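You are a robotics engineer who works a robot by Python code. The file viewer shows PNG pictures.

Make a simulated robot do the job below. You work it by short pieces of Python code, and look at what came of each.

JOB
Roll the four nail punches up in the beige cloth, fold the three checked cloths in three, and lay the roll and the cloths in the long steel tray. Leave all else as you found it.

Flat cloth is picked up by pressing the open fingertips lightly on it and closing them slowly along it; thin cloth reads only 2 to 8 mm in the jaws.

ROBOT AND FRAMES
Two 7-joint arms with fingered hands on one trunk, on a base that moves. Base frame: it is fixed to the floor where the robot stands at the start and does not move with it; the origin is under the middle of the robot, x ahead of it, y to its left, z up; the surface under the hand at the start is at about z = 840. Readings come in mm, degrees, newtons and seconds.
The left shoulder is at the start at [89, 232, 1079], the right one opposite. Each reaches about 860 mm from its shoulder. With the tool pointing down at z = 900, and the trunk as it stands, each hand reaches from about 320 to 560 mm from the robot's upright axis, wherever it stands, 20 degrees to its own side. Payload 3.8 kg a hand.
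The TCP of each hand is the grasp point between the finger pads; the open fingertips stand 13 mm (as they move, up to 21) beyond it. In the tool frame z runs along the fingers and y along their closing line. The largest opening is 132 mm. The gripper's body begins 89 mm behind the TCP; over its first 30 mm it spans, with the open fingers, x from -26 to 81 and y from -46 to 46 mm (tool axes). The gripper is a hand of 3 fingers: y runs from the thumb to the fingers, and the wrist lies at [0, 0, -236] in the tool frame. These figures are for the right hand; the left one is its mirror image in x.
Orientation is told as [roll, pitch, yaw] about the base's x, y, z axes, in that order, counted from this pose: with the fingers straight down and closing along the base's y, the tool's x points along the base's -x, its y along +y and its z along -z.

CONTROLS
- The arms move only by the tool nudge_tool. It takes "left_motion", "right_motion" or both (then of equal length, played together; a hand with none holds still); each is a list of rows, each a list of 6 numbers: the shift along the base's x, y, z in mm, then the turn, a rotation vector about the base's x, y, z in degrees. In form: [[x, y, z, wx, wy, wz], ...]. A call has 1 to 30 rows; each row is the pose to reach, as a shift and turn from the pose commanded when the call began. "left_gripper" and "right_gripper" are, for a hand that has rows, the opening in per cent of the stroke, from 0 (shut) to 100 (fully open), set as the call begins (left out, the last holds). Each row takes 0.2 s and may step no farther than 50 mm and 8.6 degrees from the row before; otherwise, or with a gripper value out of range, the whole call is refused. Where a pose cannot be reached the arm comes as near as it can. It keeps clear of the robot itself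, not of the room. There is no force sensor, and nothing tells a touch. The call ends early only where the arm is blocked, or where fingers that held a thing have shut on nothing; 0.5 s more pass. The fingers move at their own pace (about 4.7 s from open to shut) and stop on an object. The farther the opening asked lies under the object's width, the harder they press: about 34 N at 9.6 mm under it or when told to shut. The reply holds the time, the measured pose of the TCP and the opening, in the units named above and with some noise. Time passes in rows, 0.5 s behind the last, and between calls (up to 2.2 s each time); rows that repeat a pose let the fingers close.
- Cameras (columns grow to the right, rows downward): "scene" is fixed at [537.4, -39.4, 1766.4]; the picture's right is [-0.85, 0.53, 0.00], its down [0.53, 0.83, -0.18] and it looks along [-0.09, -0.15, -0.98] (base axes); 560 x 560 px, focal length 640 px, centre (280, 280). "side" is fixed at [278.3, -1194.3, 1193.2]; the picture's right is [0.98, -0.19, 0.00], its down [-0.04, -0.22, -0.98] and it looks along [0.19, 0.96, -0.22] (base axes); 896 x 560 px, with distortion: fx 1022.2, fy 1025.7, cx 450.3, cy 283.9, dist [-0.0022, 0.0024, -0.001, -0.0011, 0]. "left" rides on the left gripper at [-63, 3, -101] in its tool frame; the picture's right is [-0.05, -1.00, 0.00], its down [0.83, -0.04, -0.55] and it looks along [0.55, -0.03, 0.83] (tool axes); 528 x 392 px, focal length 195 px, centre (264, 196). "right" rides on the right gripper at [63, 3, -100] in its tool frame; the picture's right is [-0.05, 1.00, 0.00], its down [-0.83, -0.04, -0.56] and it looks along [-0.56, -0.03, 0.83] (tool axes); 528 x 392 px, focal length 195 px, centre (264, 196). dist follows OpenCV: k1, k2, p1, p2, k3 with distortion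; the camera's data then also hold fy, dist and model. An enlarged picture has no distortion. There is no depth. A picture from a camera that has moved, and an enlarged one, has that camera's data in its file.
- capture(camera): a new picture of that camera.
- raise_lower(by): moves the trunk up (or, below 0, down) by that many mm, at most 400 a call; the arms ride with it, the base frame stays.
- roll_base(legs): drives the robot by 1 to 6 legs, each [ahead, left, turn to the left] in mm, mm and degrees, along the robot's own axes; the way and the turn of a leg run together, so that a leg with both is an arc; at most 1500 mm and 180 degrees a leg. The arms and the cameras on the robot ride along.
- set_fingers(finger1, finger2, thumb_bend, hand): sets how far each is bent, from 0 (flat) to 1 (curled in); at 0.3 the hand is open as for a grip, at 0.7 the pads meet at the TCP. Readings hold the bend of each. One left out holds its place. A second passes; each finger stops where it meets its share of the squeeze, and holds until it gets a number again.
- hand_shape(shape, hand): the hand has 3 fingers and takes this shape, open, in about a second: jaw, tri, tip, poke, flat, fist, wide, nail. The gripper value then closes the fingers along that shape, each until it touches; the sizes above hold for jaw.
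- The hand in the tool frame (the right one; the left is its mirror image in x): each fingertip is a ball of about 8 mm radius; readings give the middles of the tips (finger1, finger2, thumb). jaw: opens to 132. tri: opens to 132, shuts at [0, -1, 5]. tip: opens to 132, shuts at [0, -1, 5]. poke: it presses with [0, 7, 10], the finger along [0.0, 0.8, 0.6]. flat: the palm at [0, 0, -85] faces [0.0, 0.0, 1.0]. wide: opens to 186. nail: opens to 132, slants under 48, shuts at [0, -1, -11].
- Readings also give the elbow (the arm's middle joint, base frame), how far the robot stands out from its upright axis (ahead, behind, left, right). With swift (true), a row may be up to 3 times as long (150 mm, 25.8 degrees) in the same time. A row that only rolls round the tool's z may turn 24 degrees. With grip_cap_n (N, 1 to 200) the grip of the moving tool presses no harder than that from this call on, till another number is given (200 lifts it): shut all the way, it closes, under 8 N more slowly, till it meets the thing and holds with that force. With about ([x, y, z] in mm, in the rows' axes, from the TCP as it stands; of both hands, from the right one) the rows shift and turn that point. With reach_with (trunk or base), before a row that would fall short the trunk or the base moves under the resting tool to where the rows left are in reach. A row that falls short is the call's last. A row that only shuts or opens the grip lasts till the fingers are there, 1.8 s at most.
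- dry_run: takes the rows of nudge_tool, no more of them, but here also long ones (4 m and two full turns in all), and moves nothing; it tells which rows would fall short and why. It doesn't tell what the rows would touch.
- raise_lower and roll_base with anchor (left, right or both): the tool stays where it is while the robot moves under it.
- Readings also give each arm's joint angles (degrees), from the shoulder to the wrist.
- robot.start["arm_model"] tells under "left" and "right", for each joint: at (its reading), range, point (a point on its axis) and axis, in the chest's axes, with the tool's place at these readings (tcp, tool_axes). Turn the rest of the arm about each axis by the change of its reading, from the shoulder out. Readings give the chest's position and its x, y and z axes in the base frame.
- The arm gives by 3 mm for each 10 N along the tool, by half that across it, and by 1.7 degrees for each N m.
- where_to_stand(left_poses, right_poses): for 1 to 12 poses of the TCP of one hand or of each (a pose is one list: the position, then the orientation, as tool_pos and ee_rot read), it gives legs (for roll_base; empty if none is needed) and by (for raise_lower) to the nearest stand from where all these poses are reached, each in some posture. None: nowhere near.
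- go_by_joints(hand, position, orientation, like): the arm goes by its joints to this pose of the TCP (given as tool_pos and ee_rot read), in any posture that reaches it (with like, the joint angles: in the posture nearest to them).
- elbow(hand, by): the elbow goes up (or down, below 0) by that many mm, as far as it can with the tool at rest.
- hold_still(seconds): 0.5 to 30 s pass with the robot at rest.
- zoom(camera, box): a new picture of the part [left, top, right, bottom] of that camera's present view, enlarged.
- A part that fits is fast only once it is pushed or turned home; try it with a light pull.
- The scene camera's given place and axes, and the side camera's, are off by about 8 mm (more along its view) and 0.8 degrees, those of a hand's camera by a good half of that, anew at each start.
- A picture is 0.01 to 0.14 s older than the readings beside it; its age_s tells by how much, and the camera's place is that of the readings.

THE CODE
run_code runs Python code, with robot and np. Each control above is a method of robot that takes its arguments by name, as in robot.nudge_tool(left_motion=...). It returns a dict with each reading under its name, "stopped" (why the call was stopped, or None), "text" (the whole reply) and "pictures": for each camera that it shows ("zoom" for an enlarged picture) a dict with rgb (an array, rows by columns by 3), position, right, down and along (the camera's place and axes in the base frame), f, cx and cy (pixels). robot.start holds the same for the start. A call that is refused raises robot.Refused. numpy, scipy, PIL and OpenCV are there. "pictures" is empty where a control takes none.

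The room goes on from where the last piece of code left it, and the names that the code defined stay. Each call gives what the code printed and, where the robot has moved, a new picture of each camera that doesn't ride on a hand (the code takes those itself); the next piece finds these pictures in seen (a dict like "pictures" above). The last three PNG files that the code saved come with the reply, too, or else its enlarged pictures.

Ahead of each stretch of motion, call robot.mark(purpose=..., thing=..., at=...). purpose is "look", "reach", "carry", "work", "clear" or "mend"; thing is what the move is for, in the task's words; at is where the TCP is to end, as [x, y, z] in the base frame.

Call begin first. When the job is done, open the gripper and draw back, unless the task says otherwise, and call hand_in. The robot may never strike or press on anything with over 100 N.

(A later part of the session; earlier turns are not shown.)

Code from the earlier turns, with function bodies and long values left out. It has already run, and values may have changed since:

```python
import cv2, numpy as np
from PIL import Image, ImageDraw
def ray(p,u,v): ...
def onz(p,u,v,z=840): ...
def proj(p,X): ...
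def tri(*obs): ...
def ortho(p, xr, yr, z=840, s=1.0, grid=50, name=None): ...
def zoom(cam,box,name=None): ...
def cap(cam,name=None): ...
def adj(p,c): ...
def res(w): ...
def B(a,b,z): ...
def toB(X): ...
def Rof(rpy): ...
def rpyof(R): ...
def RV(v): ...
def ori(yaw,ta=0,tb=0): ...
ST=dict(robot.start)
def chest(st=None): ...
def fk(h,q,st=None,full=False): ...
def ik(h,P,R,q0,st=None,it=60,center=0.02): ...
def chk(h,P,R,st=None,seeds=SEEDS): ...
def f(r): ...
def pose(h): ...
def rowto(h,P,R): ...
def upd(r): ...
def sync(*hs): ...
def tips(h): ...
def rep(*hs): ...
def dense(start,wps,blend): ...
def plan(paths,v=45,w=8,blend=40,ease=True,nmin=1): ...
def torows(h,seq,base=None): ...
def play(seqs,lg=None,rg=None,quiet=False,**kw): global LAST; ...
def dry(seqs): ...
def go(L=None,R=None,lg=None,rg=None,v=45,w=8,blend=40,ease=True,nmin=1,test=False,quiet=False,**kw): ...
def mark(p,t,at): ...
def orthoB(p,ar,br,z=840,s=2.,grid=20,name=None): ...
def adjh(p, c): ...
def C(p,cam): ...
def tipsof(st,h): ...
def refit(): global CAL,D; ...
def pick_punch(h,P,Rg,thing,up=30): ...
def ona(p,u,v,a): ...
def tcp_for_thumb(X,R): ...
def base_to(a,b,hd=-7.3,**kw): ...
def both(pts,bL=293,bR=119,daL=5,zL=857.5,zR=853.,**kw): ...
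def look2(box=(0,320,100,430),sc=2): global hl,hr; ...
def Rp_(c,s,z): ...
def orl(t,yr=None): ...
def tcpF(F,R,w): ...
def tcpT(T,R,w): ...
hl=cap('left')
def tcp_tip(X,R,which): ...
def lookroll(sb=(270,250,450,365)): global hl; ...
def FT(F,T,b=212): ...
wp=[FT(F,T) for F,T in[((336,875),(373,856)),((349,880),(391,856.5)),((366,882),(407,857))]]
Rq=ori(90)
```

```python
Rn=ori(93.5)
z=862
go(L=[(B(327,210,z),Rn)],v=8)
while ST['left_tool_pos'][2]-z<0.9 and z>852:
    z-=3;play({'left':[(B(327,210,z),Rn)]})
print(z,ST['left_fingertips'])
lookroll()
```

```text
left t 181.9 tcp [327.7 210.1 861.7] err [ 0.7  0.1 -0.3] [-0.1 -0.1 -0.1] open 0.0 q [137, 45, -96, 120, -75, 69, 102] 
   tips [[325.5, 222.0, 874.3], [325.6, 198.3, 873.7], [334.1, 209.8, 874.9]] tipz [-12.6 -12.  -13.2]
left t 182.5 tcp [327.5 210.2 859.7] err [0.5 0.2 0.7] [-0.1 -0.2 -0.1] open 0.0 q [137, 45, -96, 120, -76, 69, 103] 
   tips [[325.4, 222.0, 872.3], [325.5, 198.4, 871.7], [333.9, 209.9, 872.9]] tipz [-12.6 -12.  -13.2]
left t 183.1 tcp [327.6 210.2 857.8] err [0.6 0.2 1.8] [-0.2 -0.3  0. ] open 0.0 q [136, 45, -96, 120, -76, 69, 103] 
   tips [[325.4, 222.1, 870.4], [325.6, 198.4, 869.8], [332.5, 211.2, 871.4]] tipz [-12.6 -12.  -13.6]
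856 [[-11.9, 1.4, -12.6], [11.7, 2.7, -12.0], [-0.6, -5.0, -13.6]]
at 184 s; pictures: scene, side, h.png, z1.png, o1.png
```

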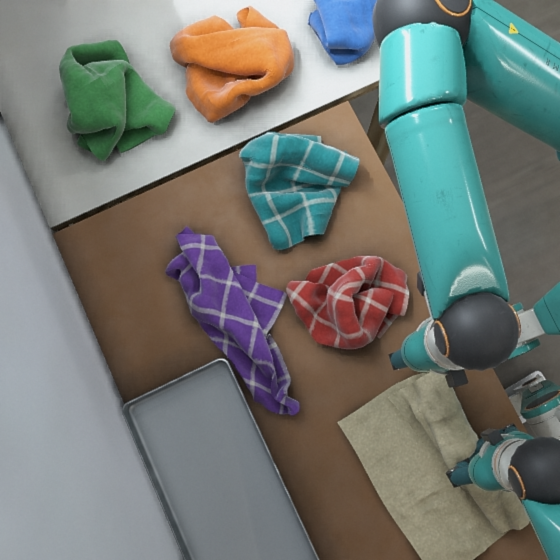

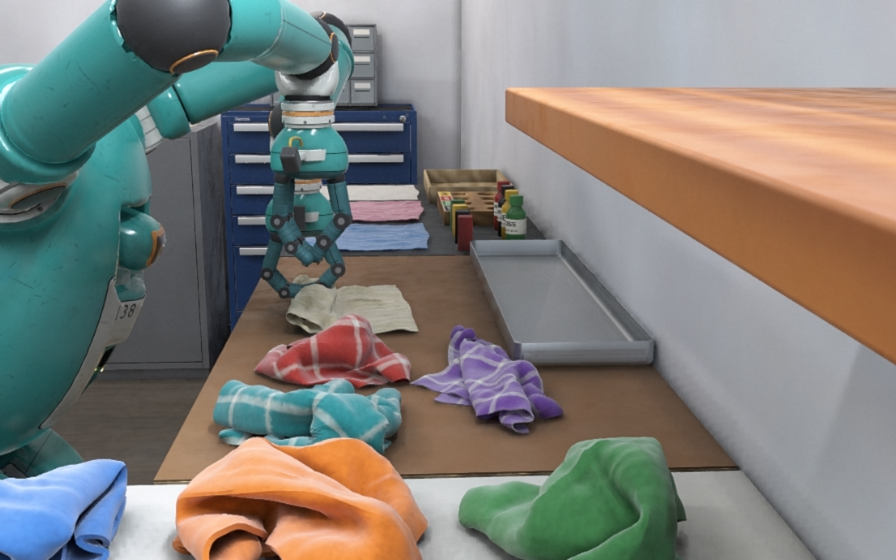

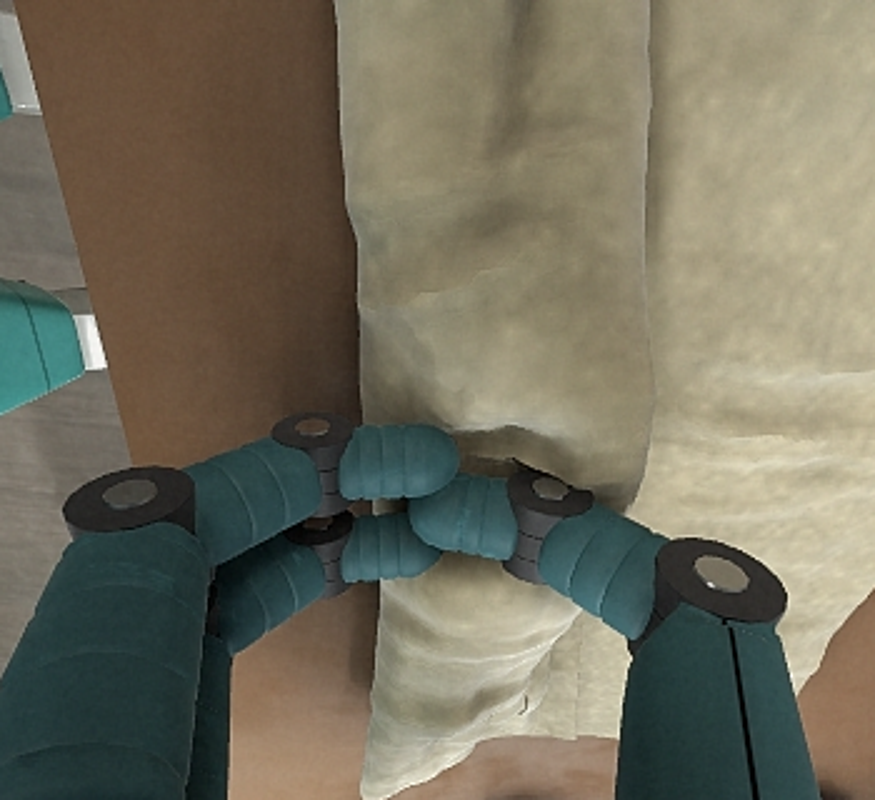

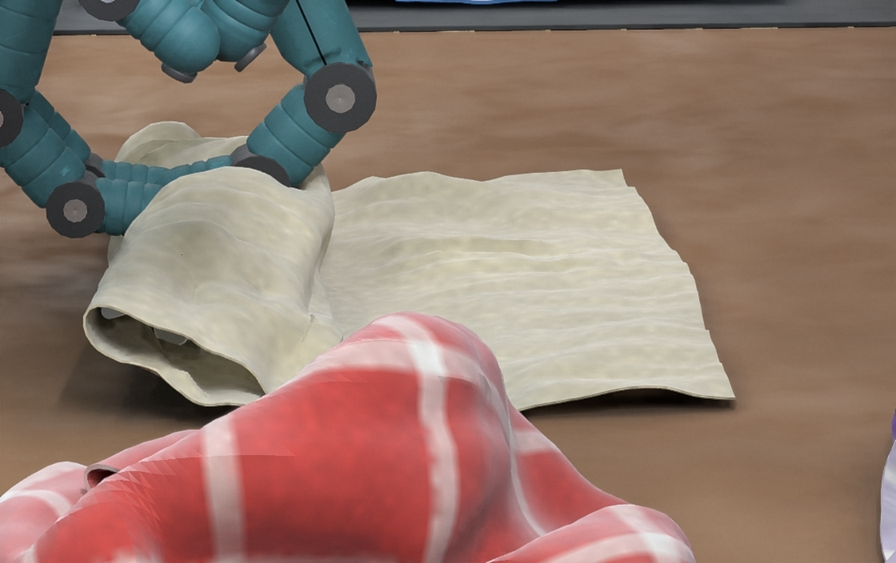

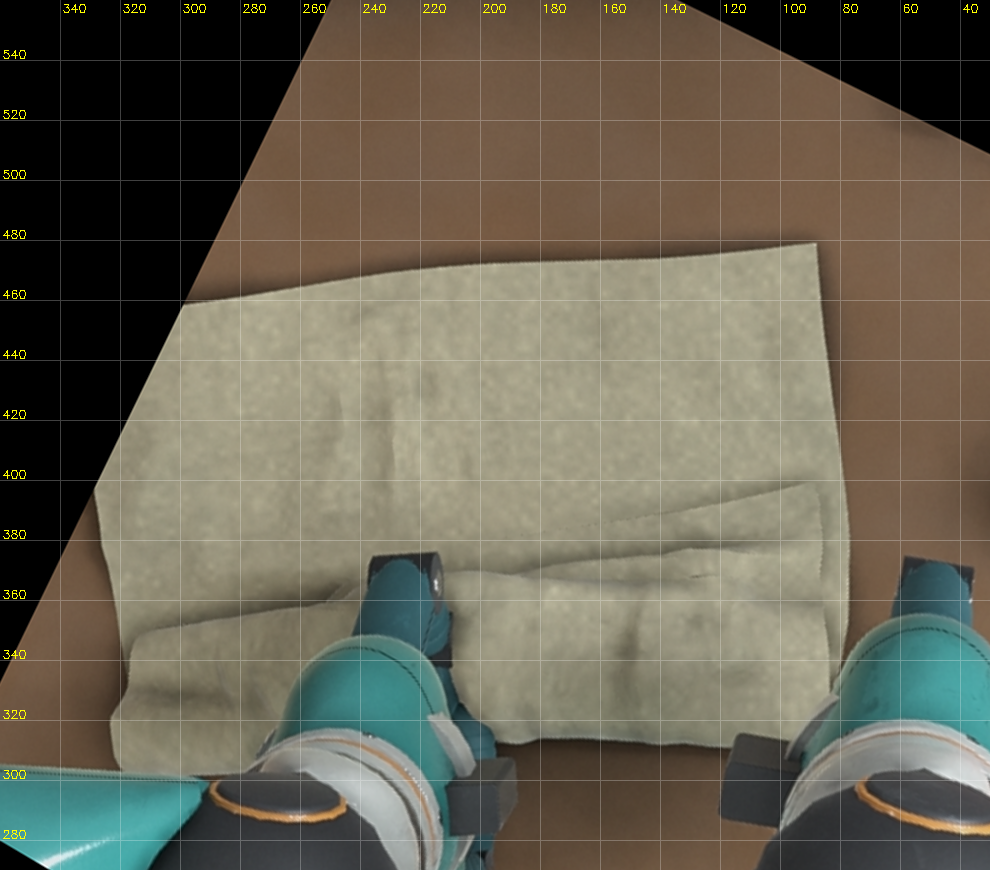

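```python
zd=zoom('side',[275,285,345,335],'z1.png')
zr=zoom('right',[200,90,340,230],'z2.png')
Image.fromarray(cap('right')['rgb']).resize((1056,784),Image.BICUBIC).save('h.png')
```

```text
at 187 s; pictures: z1.png, z2.png, h.png
```

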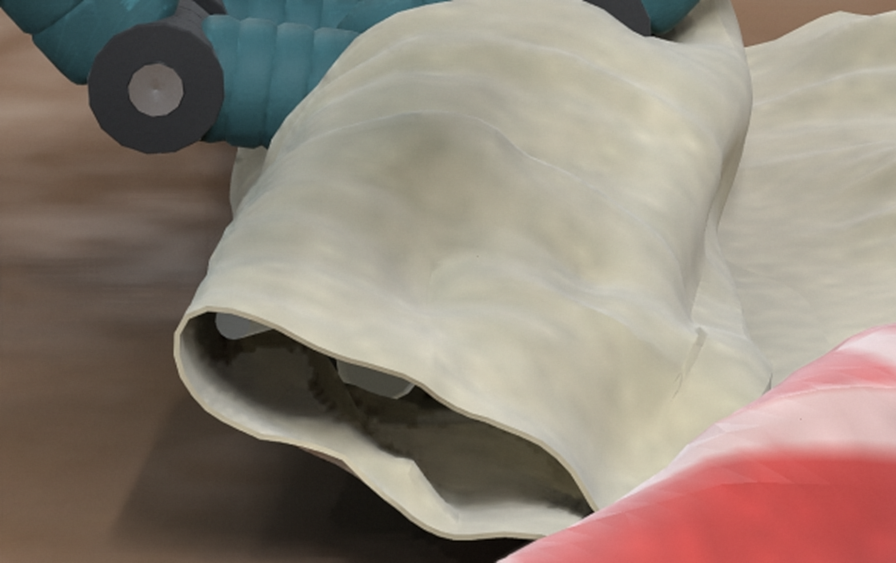

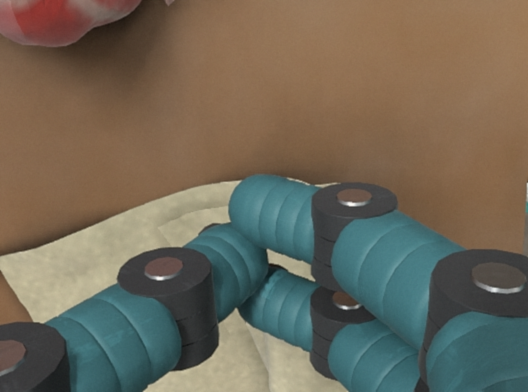

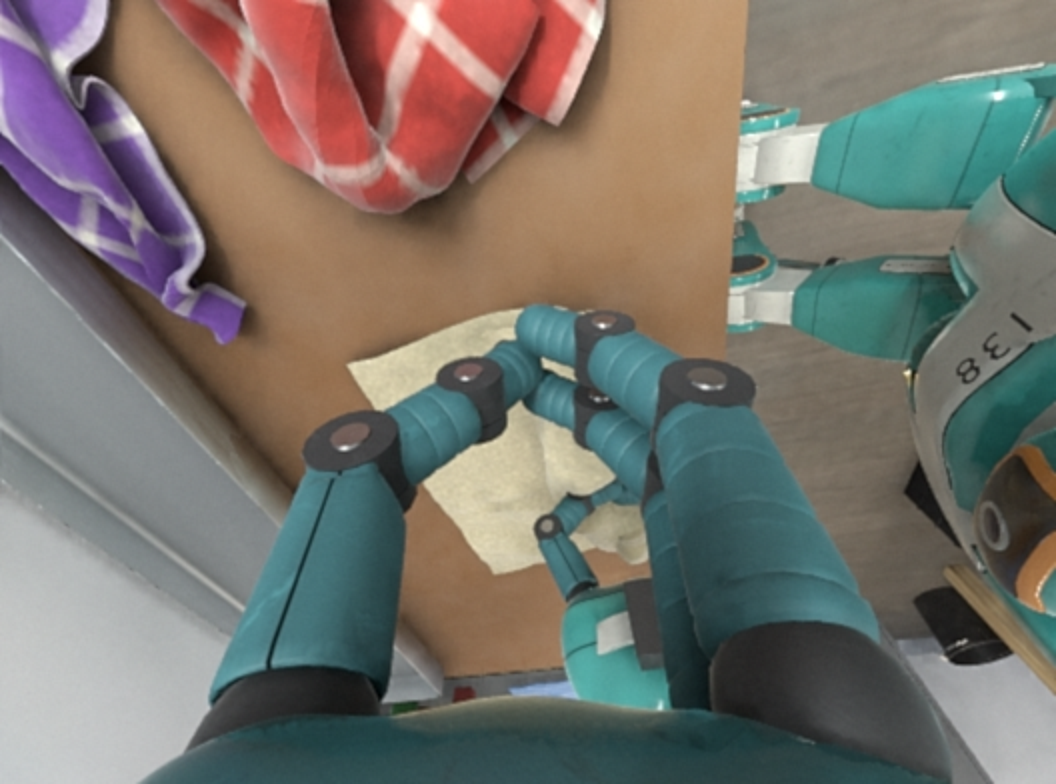

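```python
mark('look','roll of punches',B(327,215,900))
go(L=[(B(327,215,900),Rn)],v=15,quiet=True)
zd=C(zoom('side',[275,295,345,345],'z1.png'),'side')
zq=C(zoom('side',[270,250,450,365]),'side')
for z in(846,849,852,856): print(z,'tip',toB(onz(zq,147,400,z)))
for z in(842,844,846): print(z,'lower rim',toB(onz(zq,160,421,z)),'far corner',toB(onz(zq,735,399,z)))
hl=cap('left');Image.fromarray(hl['rgb'][0:320,90:440]).resize((875,800),Image.BICUBIC).save('h.png')
im=orthoB(C(zoom('scene',[380,360,560,560]),'scene'),(280,420),(50,350),z=858,s=4,grid=0)
g=im.astype(float);g=np.clip((g-g[200:400,300:900].mean((0,1)))*3+128,0,255).astype(np.uint8)
Image.fromarray(np.vstack([orthoB(C(zoom('scene',[380,360,560,560]),'scene'),(280,420),(50,350),z=858,s=4),g])).save('o1.png')
```

```text
846 tip [329.1  90.5 846. ]
849 tip [330.   79.8 849. ]
852 tip [330.9  69.1 852. ]
856 tip [332.   54.8 856. ]
842 lower rim [332.7  85.  842. ] far corner [478.7  98.7 842. ]
844 lower rim [333.2  77.9 844. ] far corner [478.4  91.6 844. ]
846 lower rim [333.8  70.9 846. ] far corner [478.2  84.4 846. ]
at 190 s; pictures: scene, side, z1.png, h.png, o1.png
```

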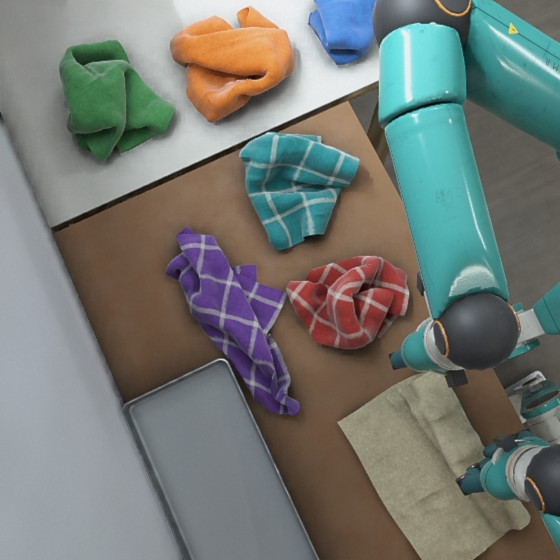

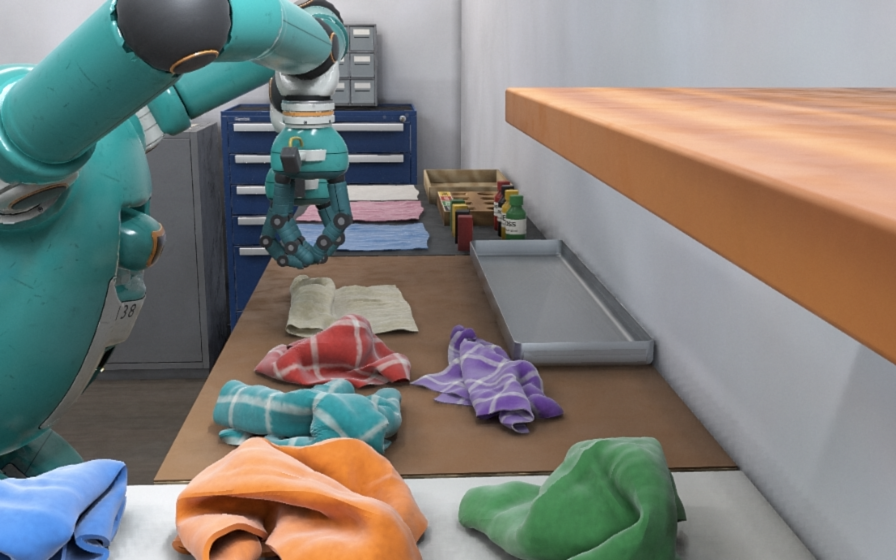

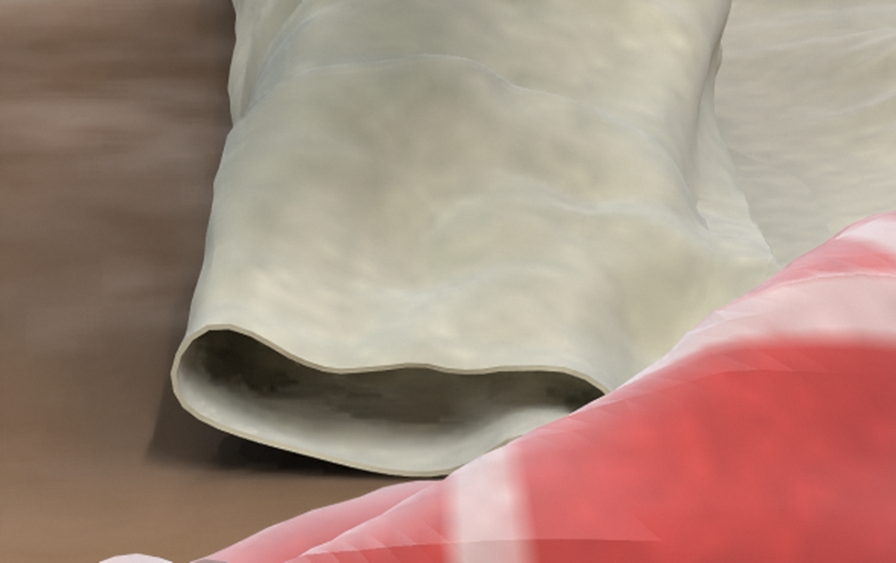

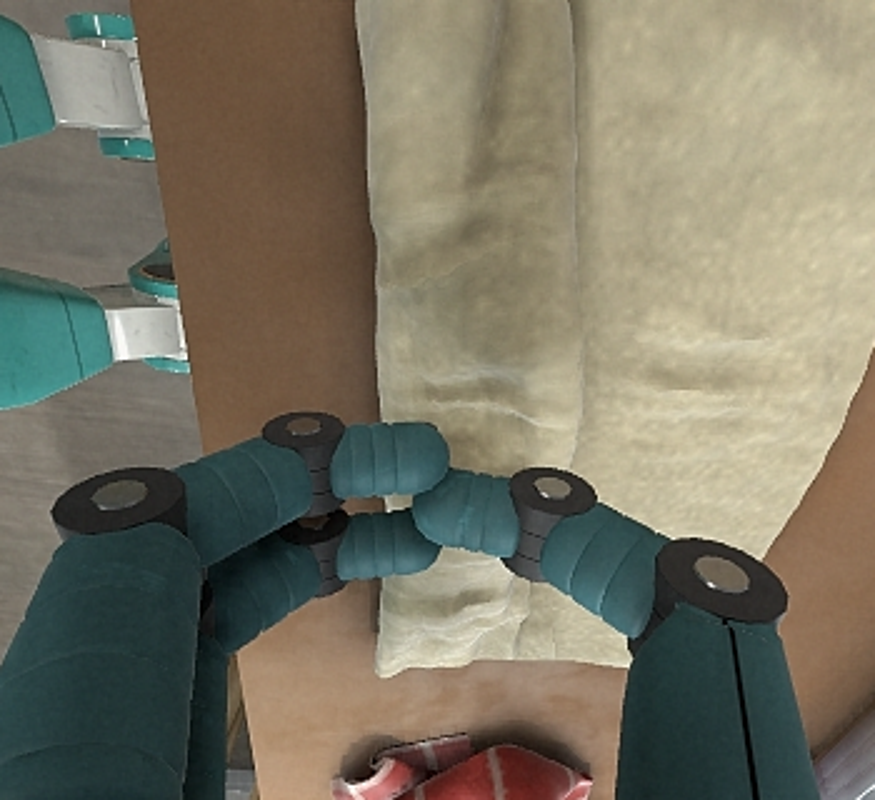

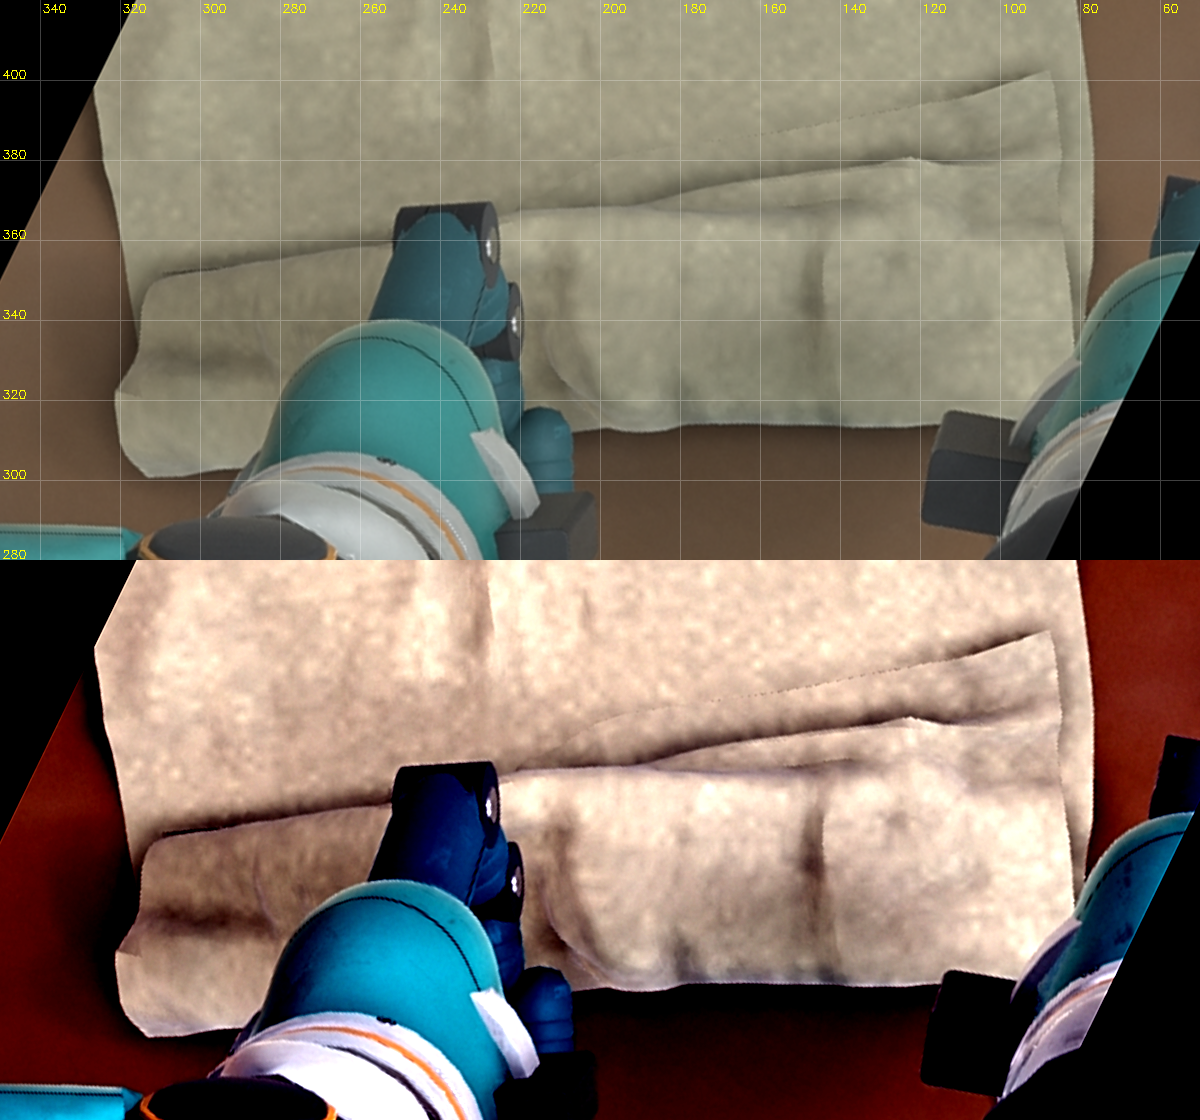

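```python
Rn=ori(92)
mark('work','roll of punches',B(375,194,858))
z=862
go(L=[(B(328,192,880),Rn),(B(328,192,z),Rn)],v=10,blend=10)
while ST['left_tool_pos'][2]-z<0.8 and z>852:
    z-=2.5;play({'left':[(B(328,192,z),Rn)]})
print(z)
zoom('side',(270,250,450,365),'z2.png')
go(L=[(B(372,193.5,z),Rn)],v=7)
lookroll()
```

```text
left t 191.8 tcp [329.  192.5 862.5] err [1.  0.5 0.5] [ 0.  -0.1  0.2] open 0.0 q [137, 42, -96, 118, -74, 69, 102] 
   tips [[327.0, 204.2, 874.6], [327.7, 180.6, 875.1], [333.3, 193.0, 875.7]] tipz [-12.1 -12.6 -13.2]
left t 192.4 tcp [329.3 192.4 861.2] err [1.3 0.4 1.7] [-0.1 -0.2  0.2] open 0.0 q [137, 42, -96, 118, -75, 69, 102] 
   tips [[327.3, 204.2, 873.3], [328.0, 180.6, 873.8], [334.2, 192.3, 875.3]] tipz [-12.1 -12.6 -14.1]
859.5
left t 195.2 tcp [372.  193.7 861.6] err [-0.   0.2  2.1] [-0.1 -0.3  0.1] open 0.0 q [136, 42, -97, 110, -74, 70, 93] 
   tips [[370.0, 205.5, 873.7], [370.7, 181.9, 874.2], [375.6, 194.7, 875.3]] tipz [-12.1 -12.6 -13.7]
at 196 s; pictures: scene, side, h.png, z1.png, o1.png
```

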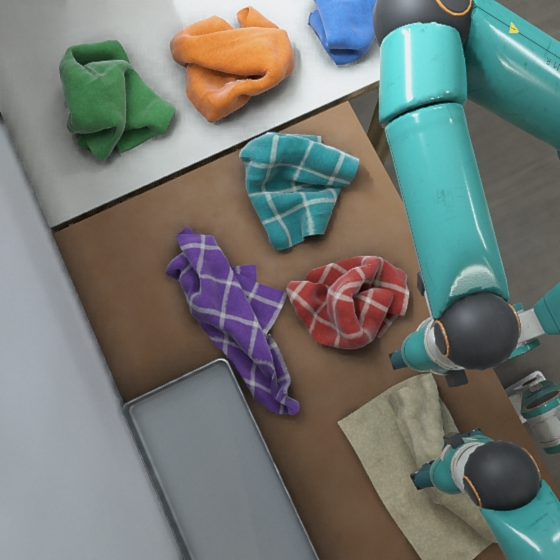

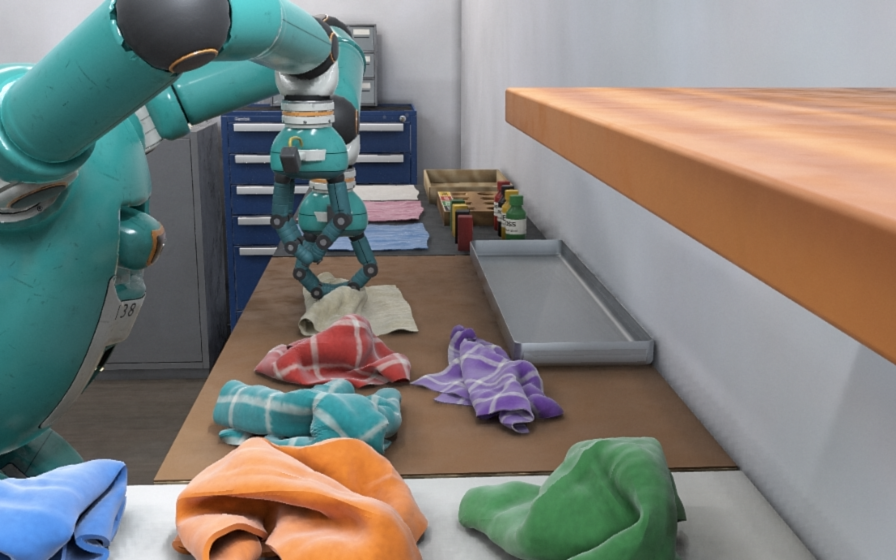

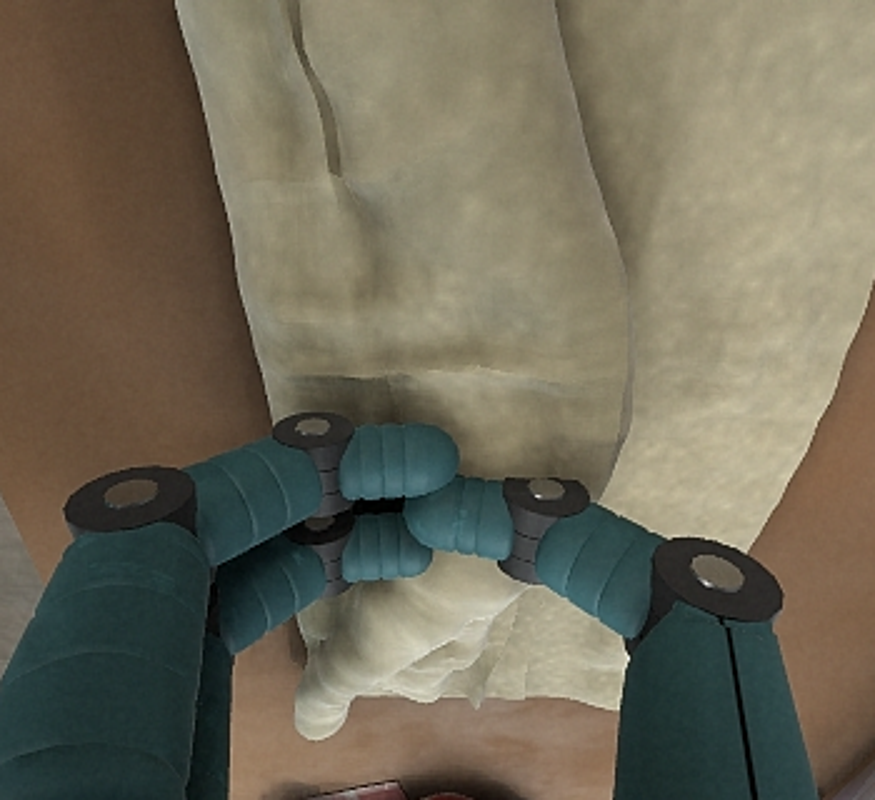

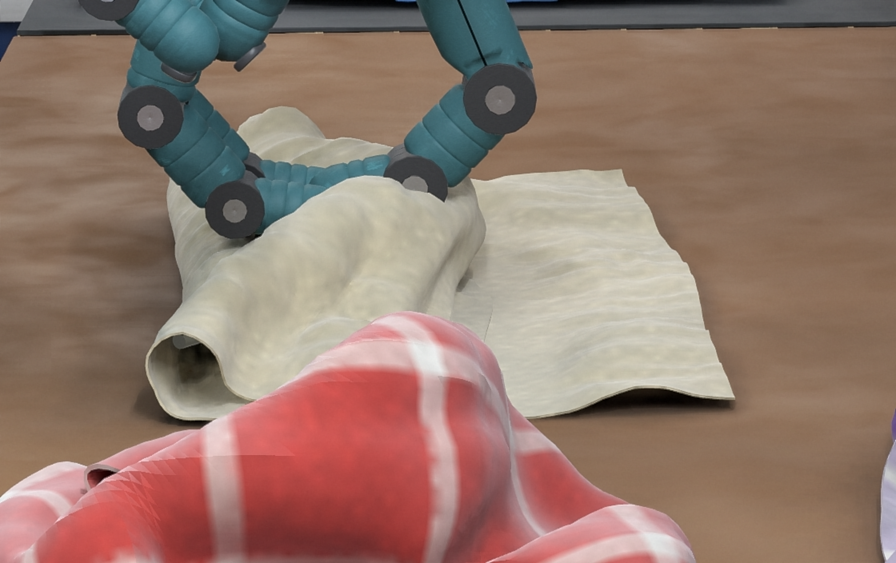

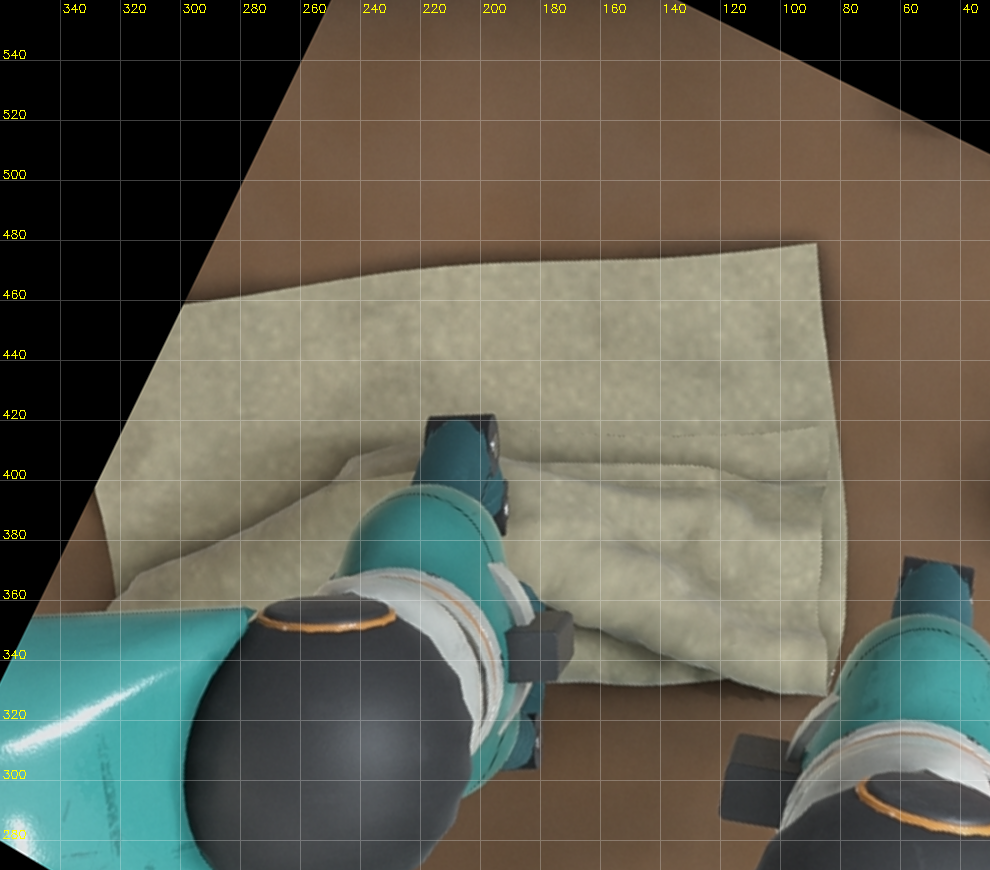

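```python
mark('mend','roll of punches',B(290,193,858))
go(L=[(B(330,193,859.3),Rn),(B(300,193,857.5),Rn)],v=9)
lookroll((240,250,440,365))
```

```text
left t 198.5 tcp [300.5 193.8 857.7] err [0.5 0.8 0.2] [ 0.  -0.1  0.1] open 0.0 q [138, 41, -96, 122, -76, 68, 107] 
   tips [[296.7, 206.0, 868.9], [298.3, 181.3, 869.1], [306.8, 194.6, 870.9]] tipz [-11.2 -11.4 -13.2]
at 199 s; pictures: scene, side, h.png, z1.png, o1.png
```

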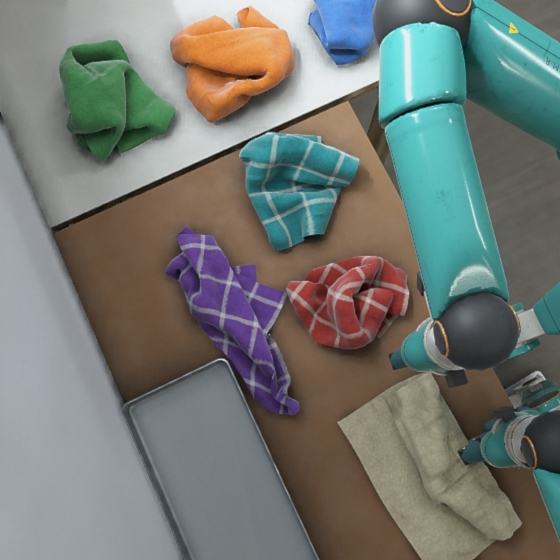

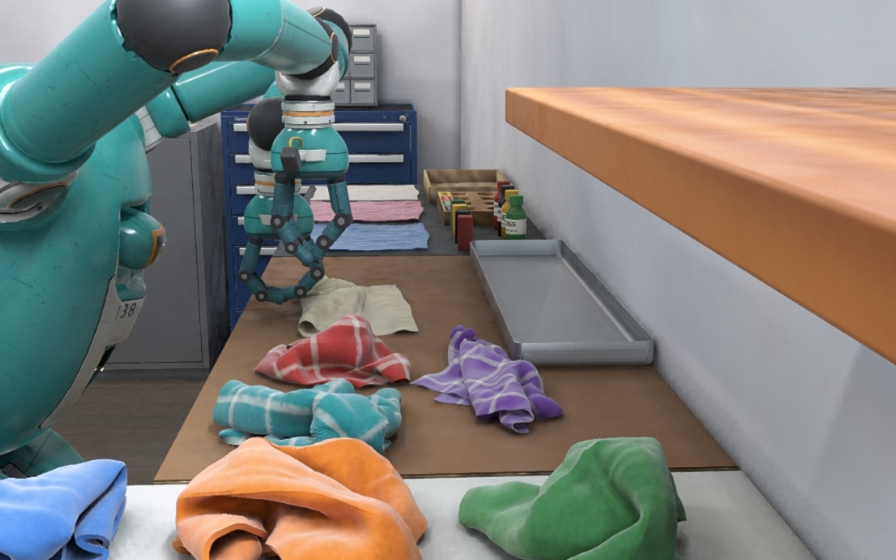

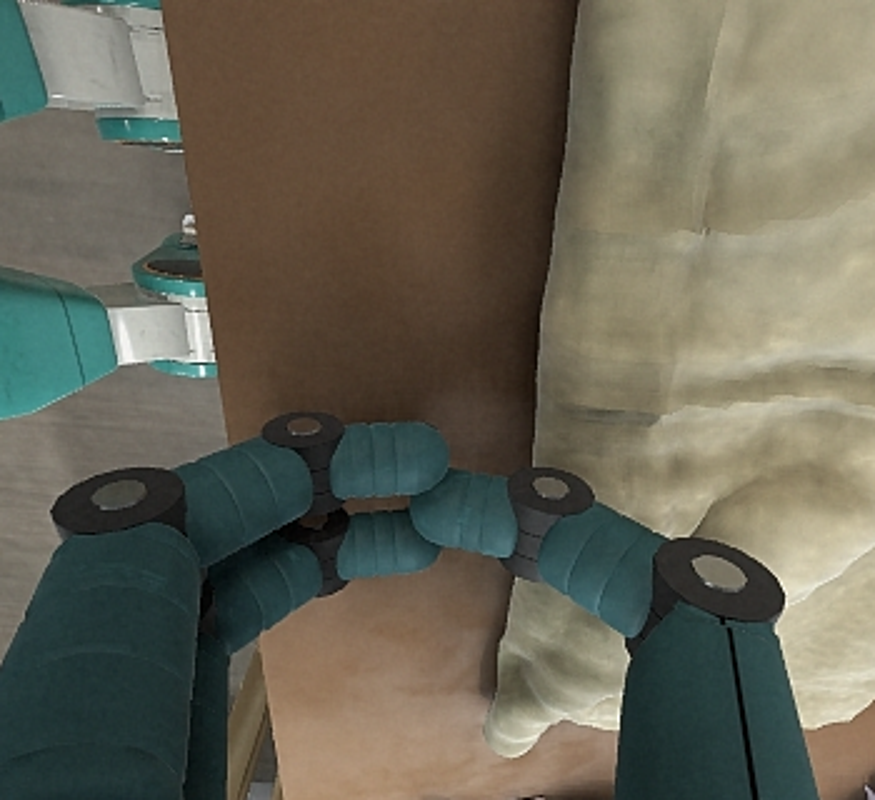

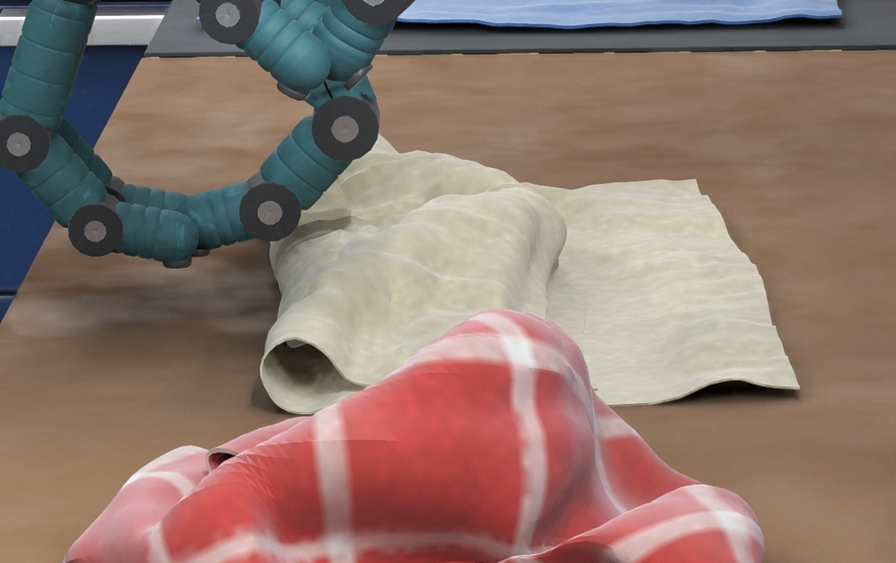

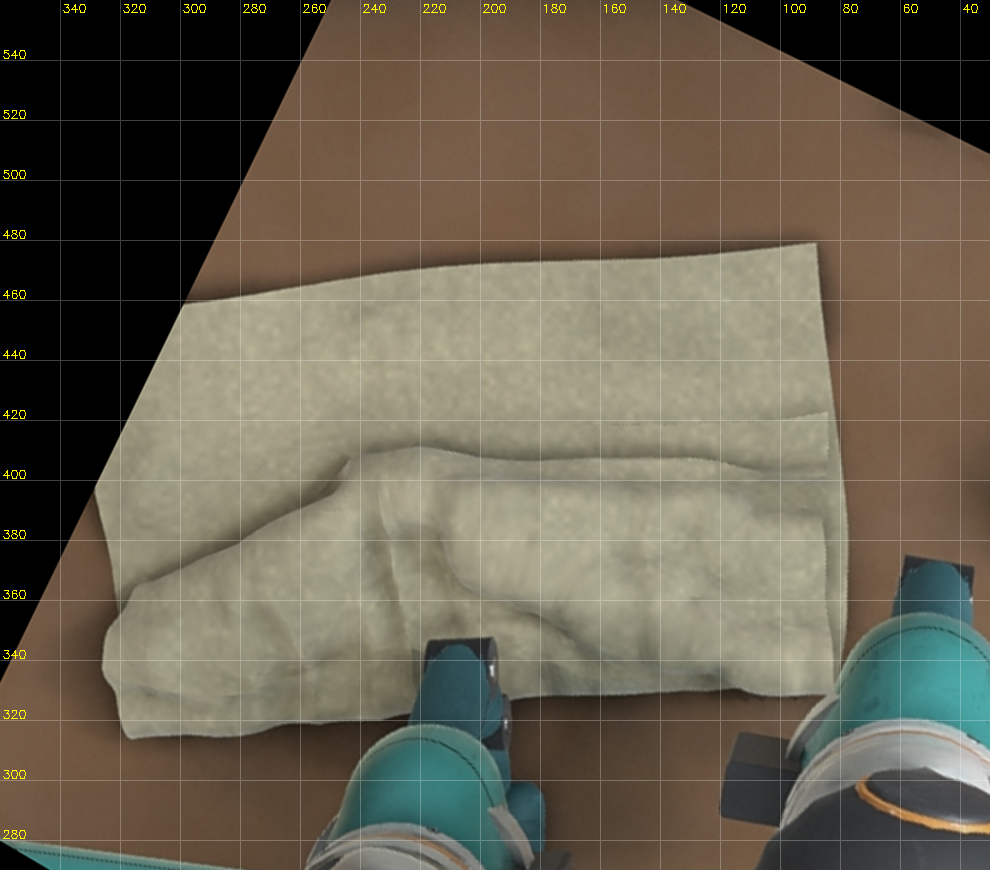

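```python
import time
rep()
```

```text
left t 198.5 tcp [300.5 193.8 857.7] err [0.5 0.8 0.2] [ 0.  -0.1  0.1] open 0.0 q [138, 41, -96, 122, -76, 68, 107] 
   tips [[296.7, 206.0, 868.9], [298.3, 181.3, 869.1], [306.8, 194.6, 870.9]] tipz [-11.2 -11.4 -13.2]
right t 198.5 tcp [350.5  50.8 950.2] err [0.5 0.8 0.2] [0.1 0.1 0.2] open 0.0 q [140, 76, -92, 127, -66, 82, 87] 
   tips [[344.9, 40.1, 945.6], [348.8, 62.3, 944.8], [355.0, 50.0, 947.2]] tipz [4.6 5.4 3. ]
at 199 s; pictures: none, as the robot has not moved
```

```python
p=cap('scene');Image.fromarray(p['rgb']).resize((1120,1120),Image.BICUBIC).save('s.png')
zoom('side',[200,150,700,460],'z1.png')
look2((0,392,0,528),1.5)
```

```text
at 203 s; pictures: s.png, z1.png, h.png
```

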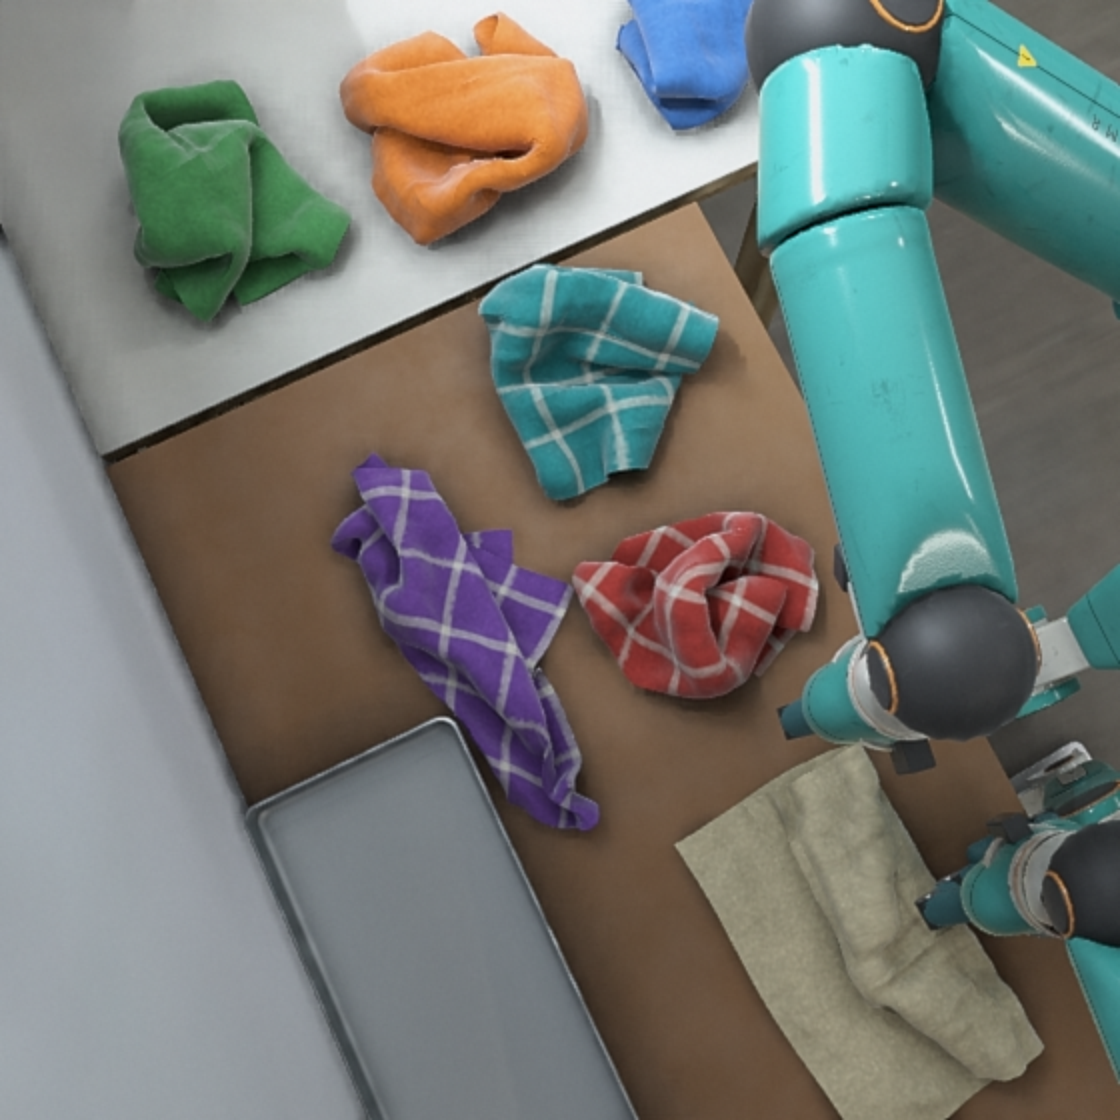

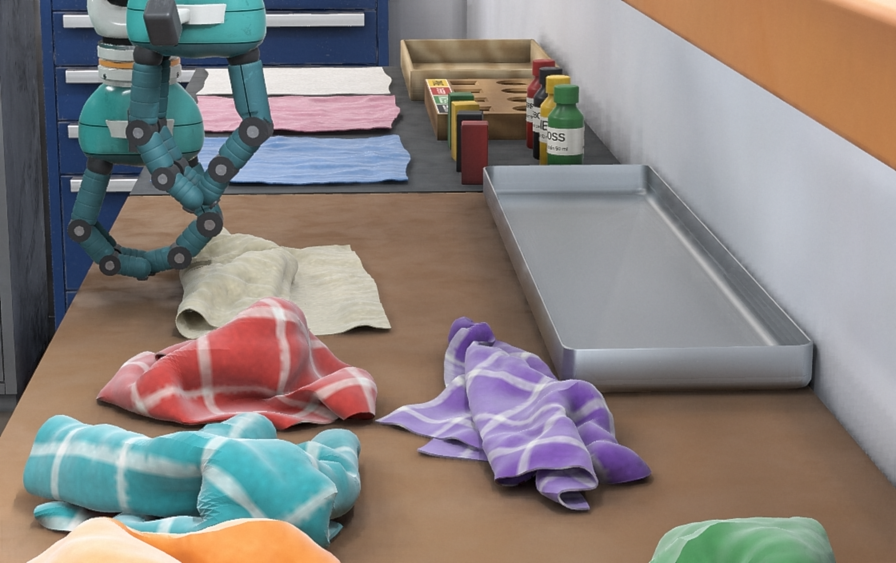

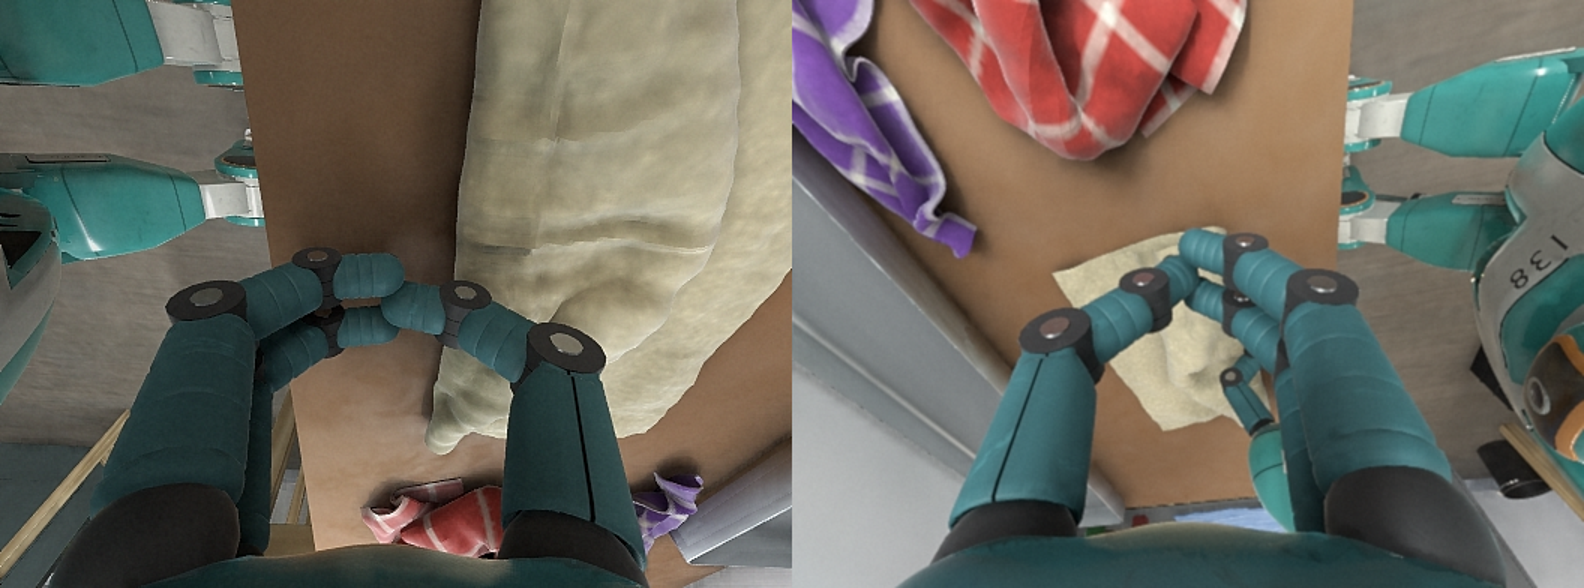

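```python
lookroll((280,255,440,355))
m=robot.start['arm_model']
for h in ('left','right'):
    print(h,[j['range'] for j in m[h]['joints']] if 'joints' in m[h] else m[h])
print(ST.keys())
```

```text
left {'at': [138.4, 58.14, -74.35, 103.71, -62.36, 98.53, -10.65], 'range': [[-66.0, 170.0], [-23.0, 147.0], [-147.0, 147.0], [2.0, 144.0], [-164.0, 164.0], [-115.0, 115.0], [-172.0, 172.0]], 'point': [[20.0, 173.9, 0.0], [33.5, 232.4, 34.1], [82.0, 276.8, 105.0], [201.6, 354.2, 282.5], [226.4, 268.7, 327.5], [245.0, 72.3, 372.4], [271.0, 72.1, 323.9]], 'axis': [[0.0, -0.9553, -0.2955], [-0.7478, -0.1962, 0.6343], [-0.5015, -0.4592, -0.7332], [0.8374, -0.0448, -0.5447], [-0.0922, 0.9708, -0.2216], [0.8657, 0.1881, 0.4639], [-0.4729, 0.0034, 0.8811]], 'slides': [False, False, False, False, False, False, False], 'tcp': [356.8, 71.5, 164.1], 'tool_axes': [[-0.8811, -0.0034, -0.4729], [-0.0014, 1.0, -0.0046], [0.4729, -0.0034, -0.8811]]}
right {'at': [45.56, 127.59, 16.74, 118.96, -41.89, 99.37, 135.68], 'range': [[-66.0, 170.0], [-23.0, 147.0], [-147.0, 147.0], [2.0, 144.0], [-164.0, 164.0], [-115.0, 115.0], [-172.0, 172.0]], 'point': [[20.0, -173.9, 0.0], [34.6, -241.1, 5.8], [10.5, -320.7, 55.2], [-31.5, -496.1, 194.1], [20.1, -444.9, 262.3], [129.1, -301.5, 354.7], [154.3, -301.8, 305.8]], 'axis': [[0.0, -0.9553, 0.2955], [-0.7002, -0.211, -0.6821], [-0.2489, -0.8233, 0.5101], [-0.8425, 0.4438, 0.3052], [0.5385, 0.7083, 0.4565], [-0.6363, 0.6969, -0.3308], [0.4574, -0.0044, -0.8892]], 'slides': [False, False, False, False, False, False, False], 'tcp': [237.2, -302.6, 144.5], 'tool_axes': [[-0.8893, -0.0024, -0.4574], [-0.0001, 1.0, -0.005], [0.4574, -0.0044, -0.8892]]}
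dict_keys(['stopped', 'text', 't', 'left_tool_pos', 'left_ee_rot', 'left_opening', 'left_shape', 'left_bend', 'left_fingertips', 'left_joint angles', 'left_elbow', 'right_tool_pos', 'right_ee_rot', 'right_opening', 'right_shape', 'right_bend', 'right_fingertips', 'right_joint angles', 'right_elbow', 'trunk travel left (down, up)', 'robot x, y, heading', 'stands out', 'chest position', 'chest axes', 'pictures', 'arm_model', "left joints allow a turn about the tool's z of", "right joints allow a turn about the tool's z of"])
at 206 s; pictures: h.png, z1.png, o1.png
```

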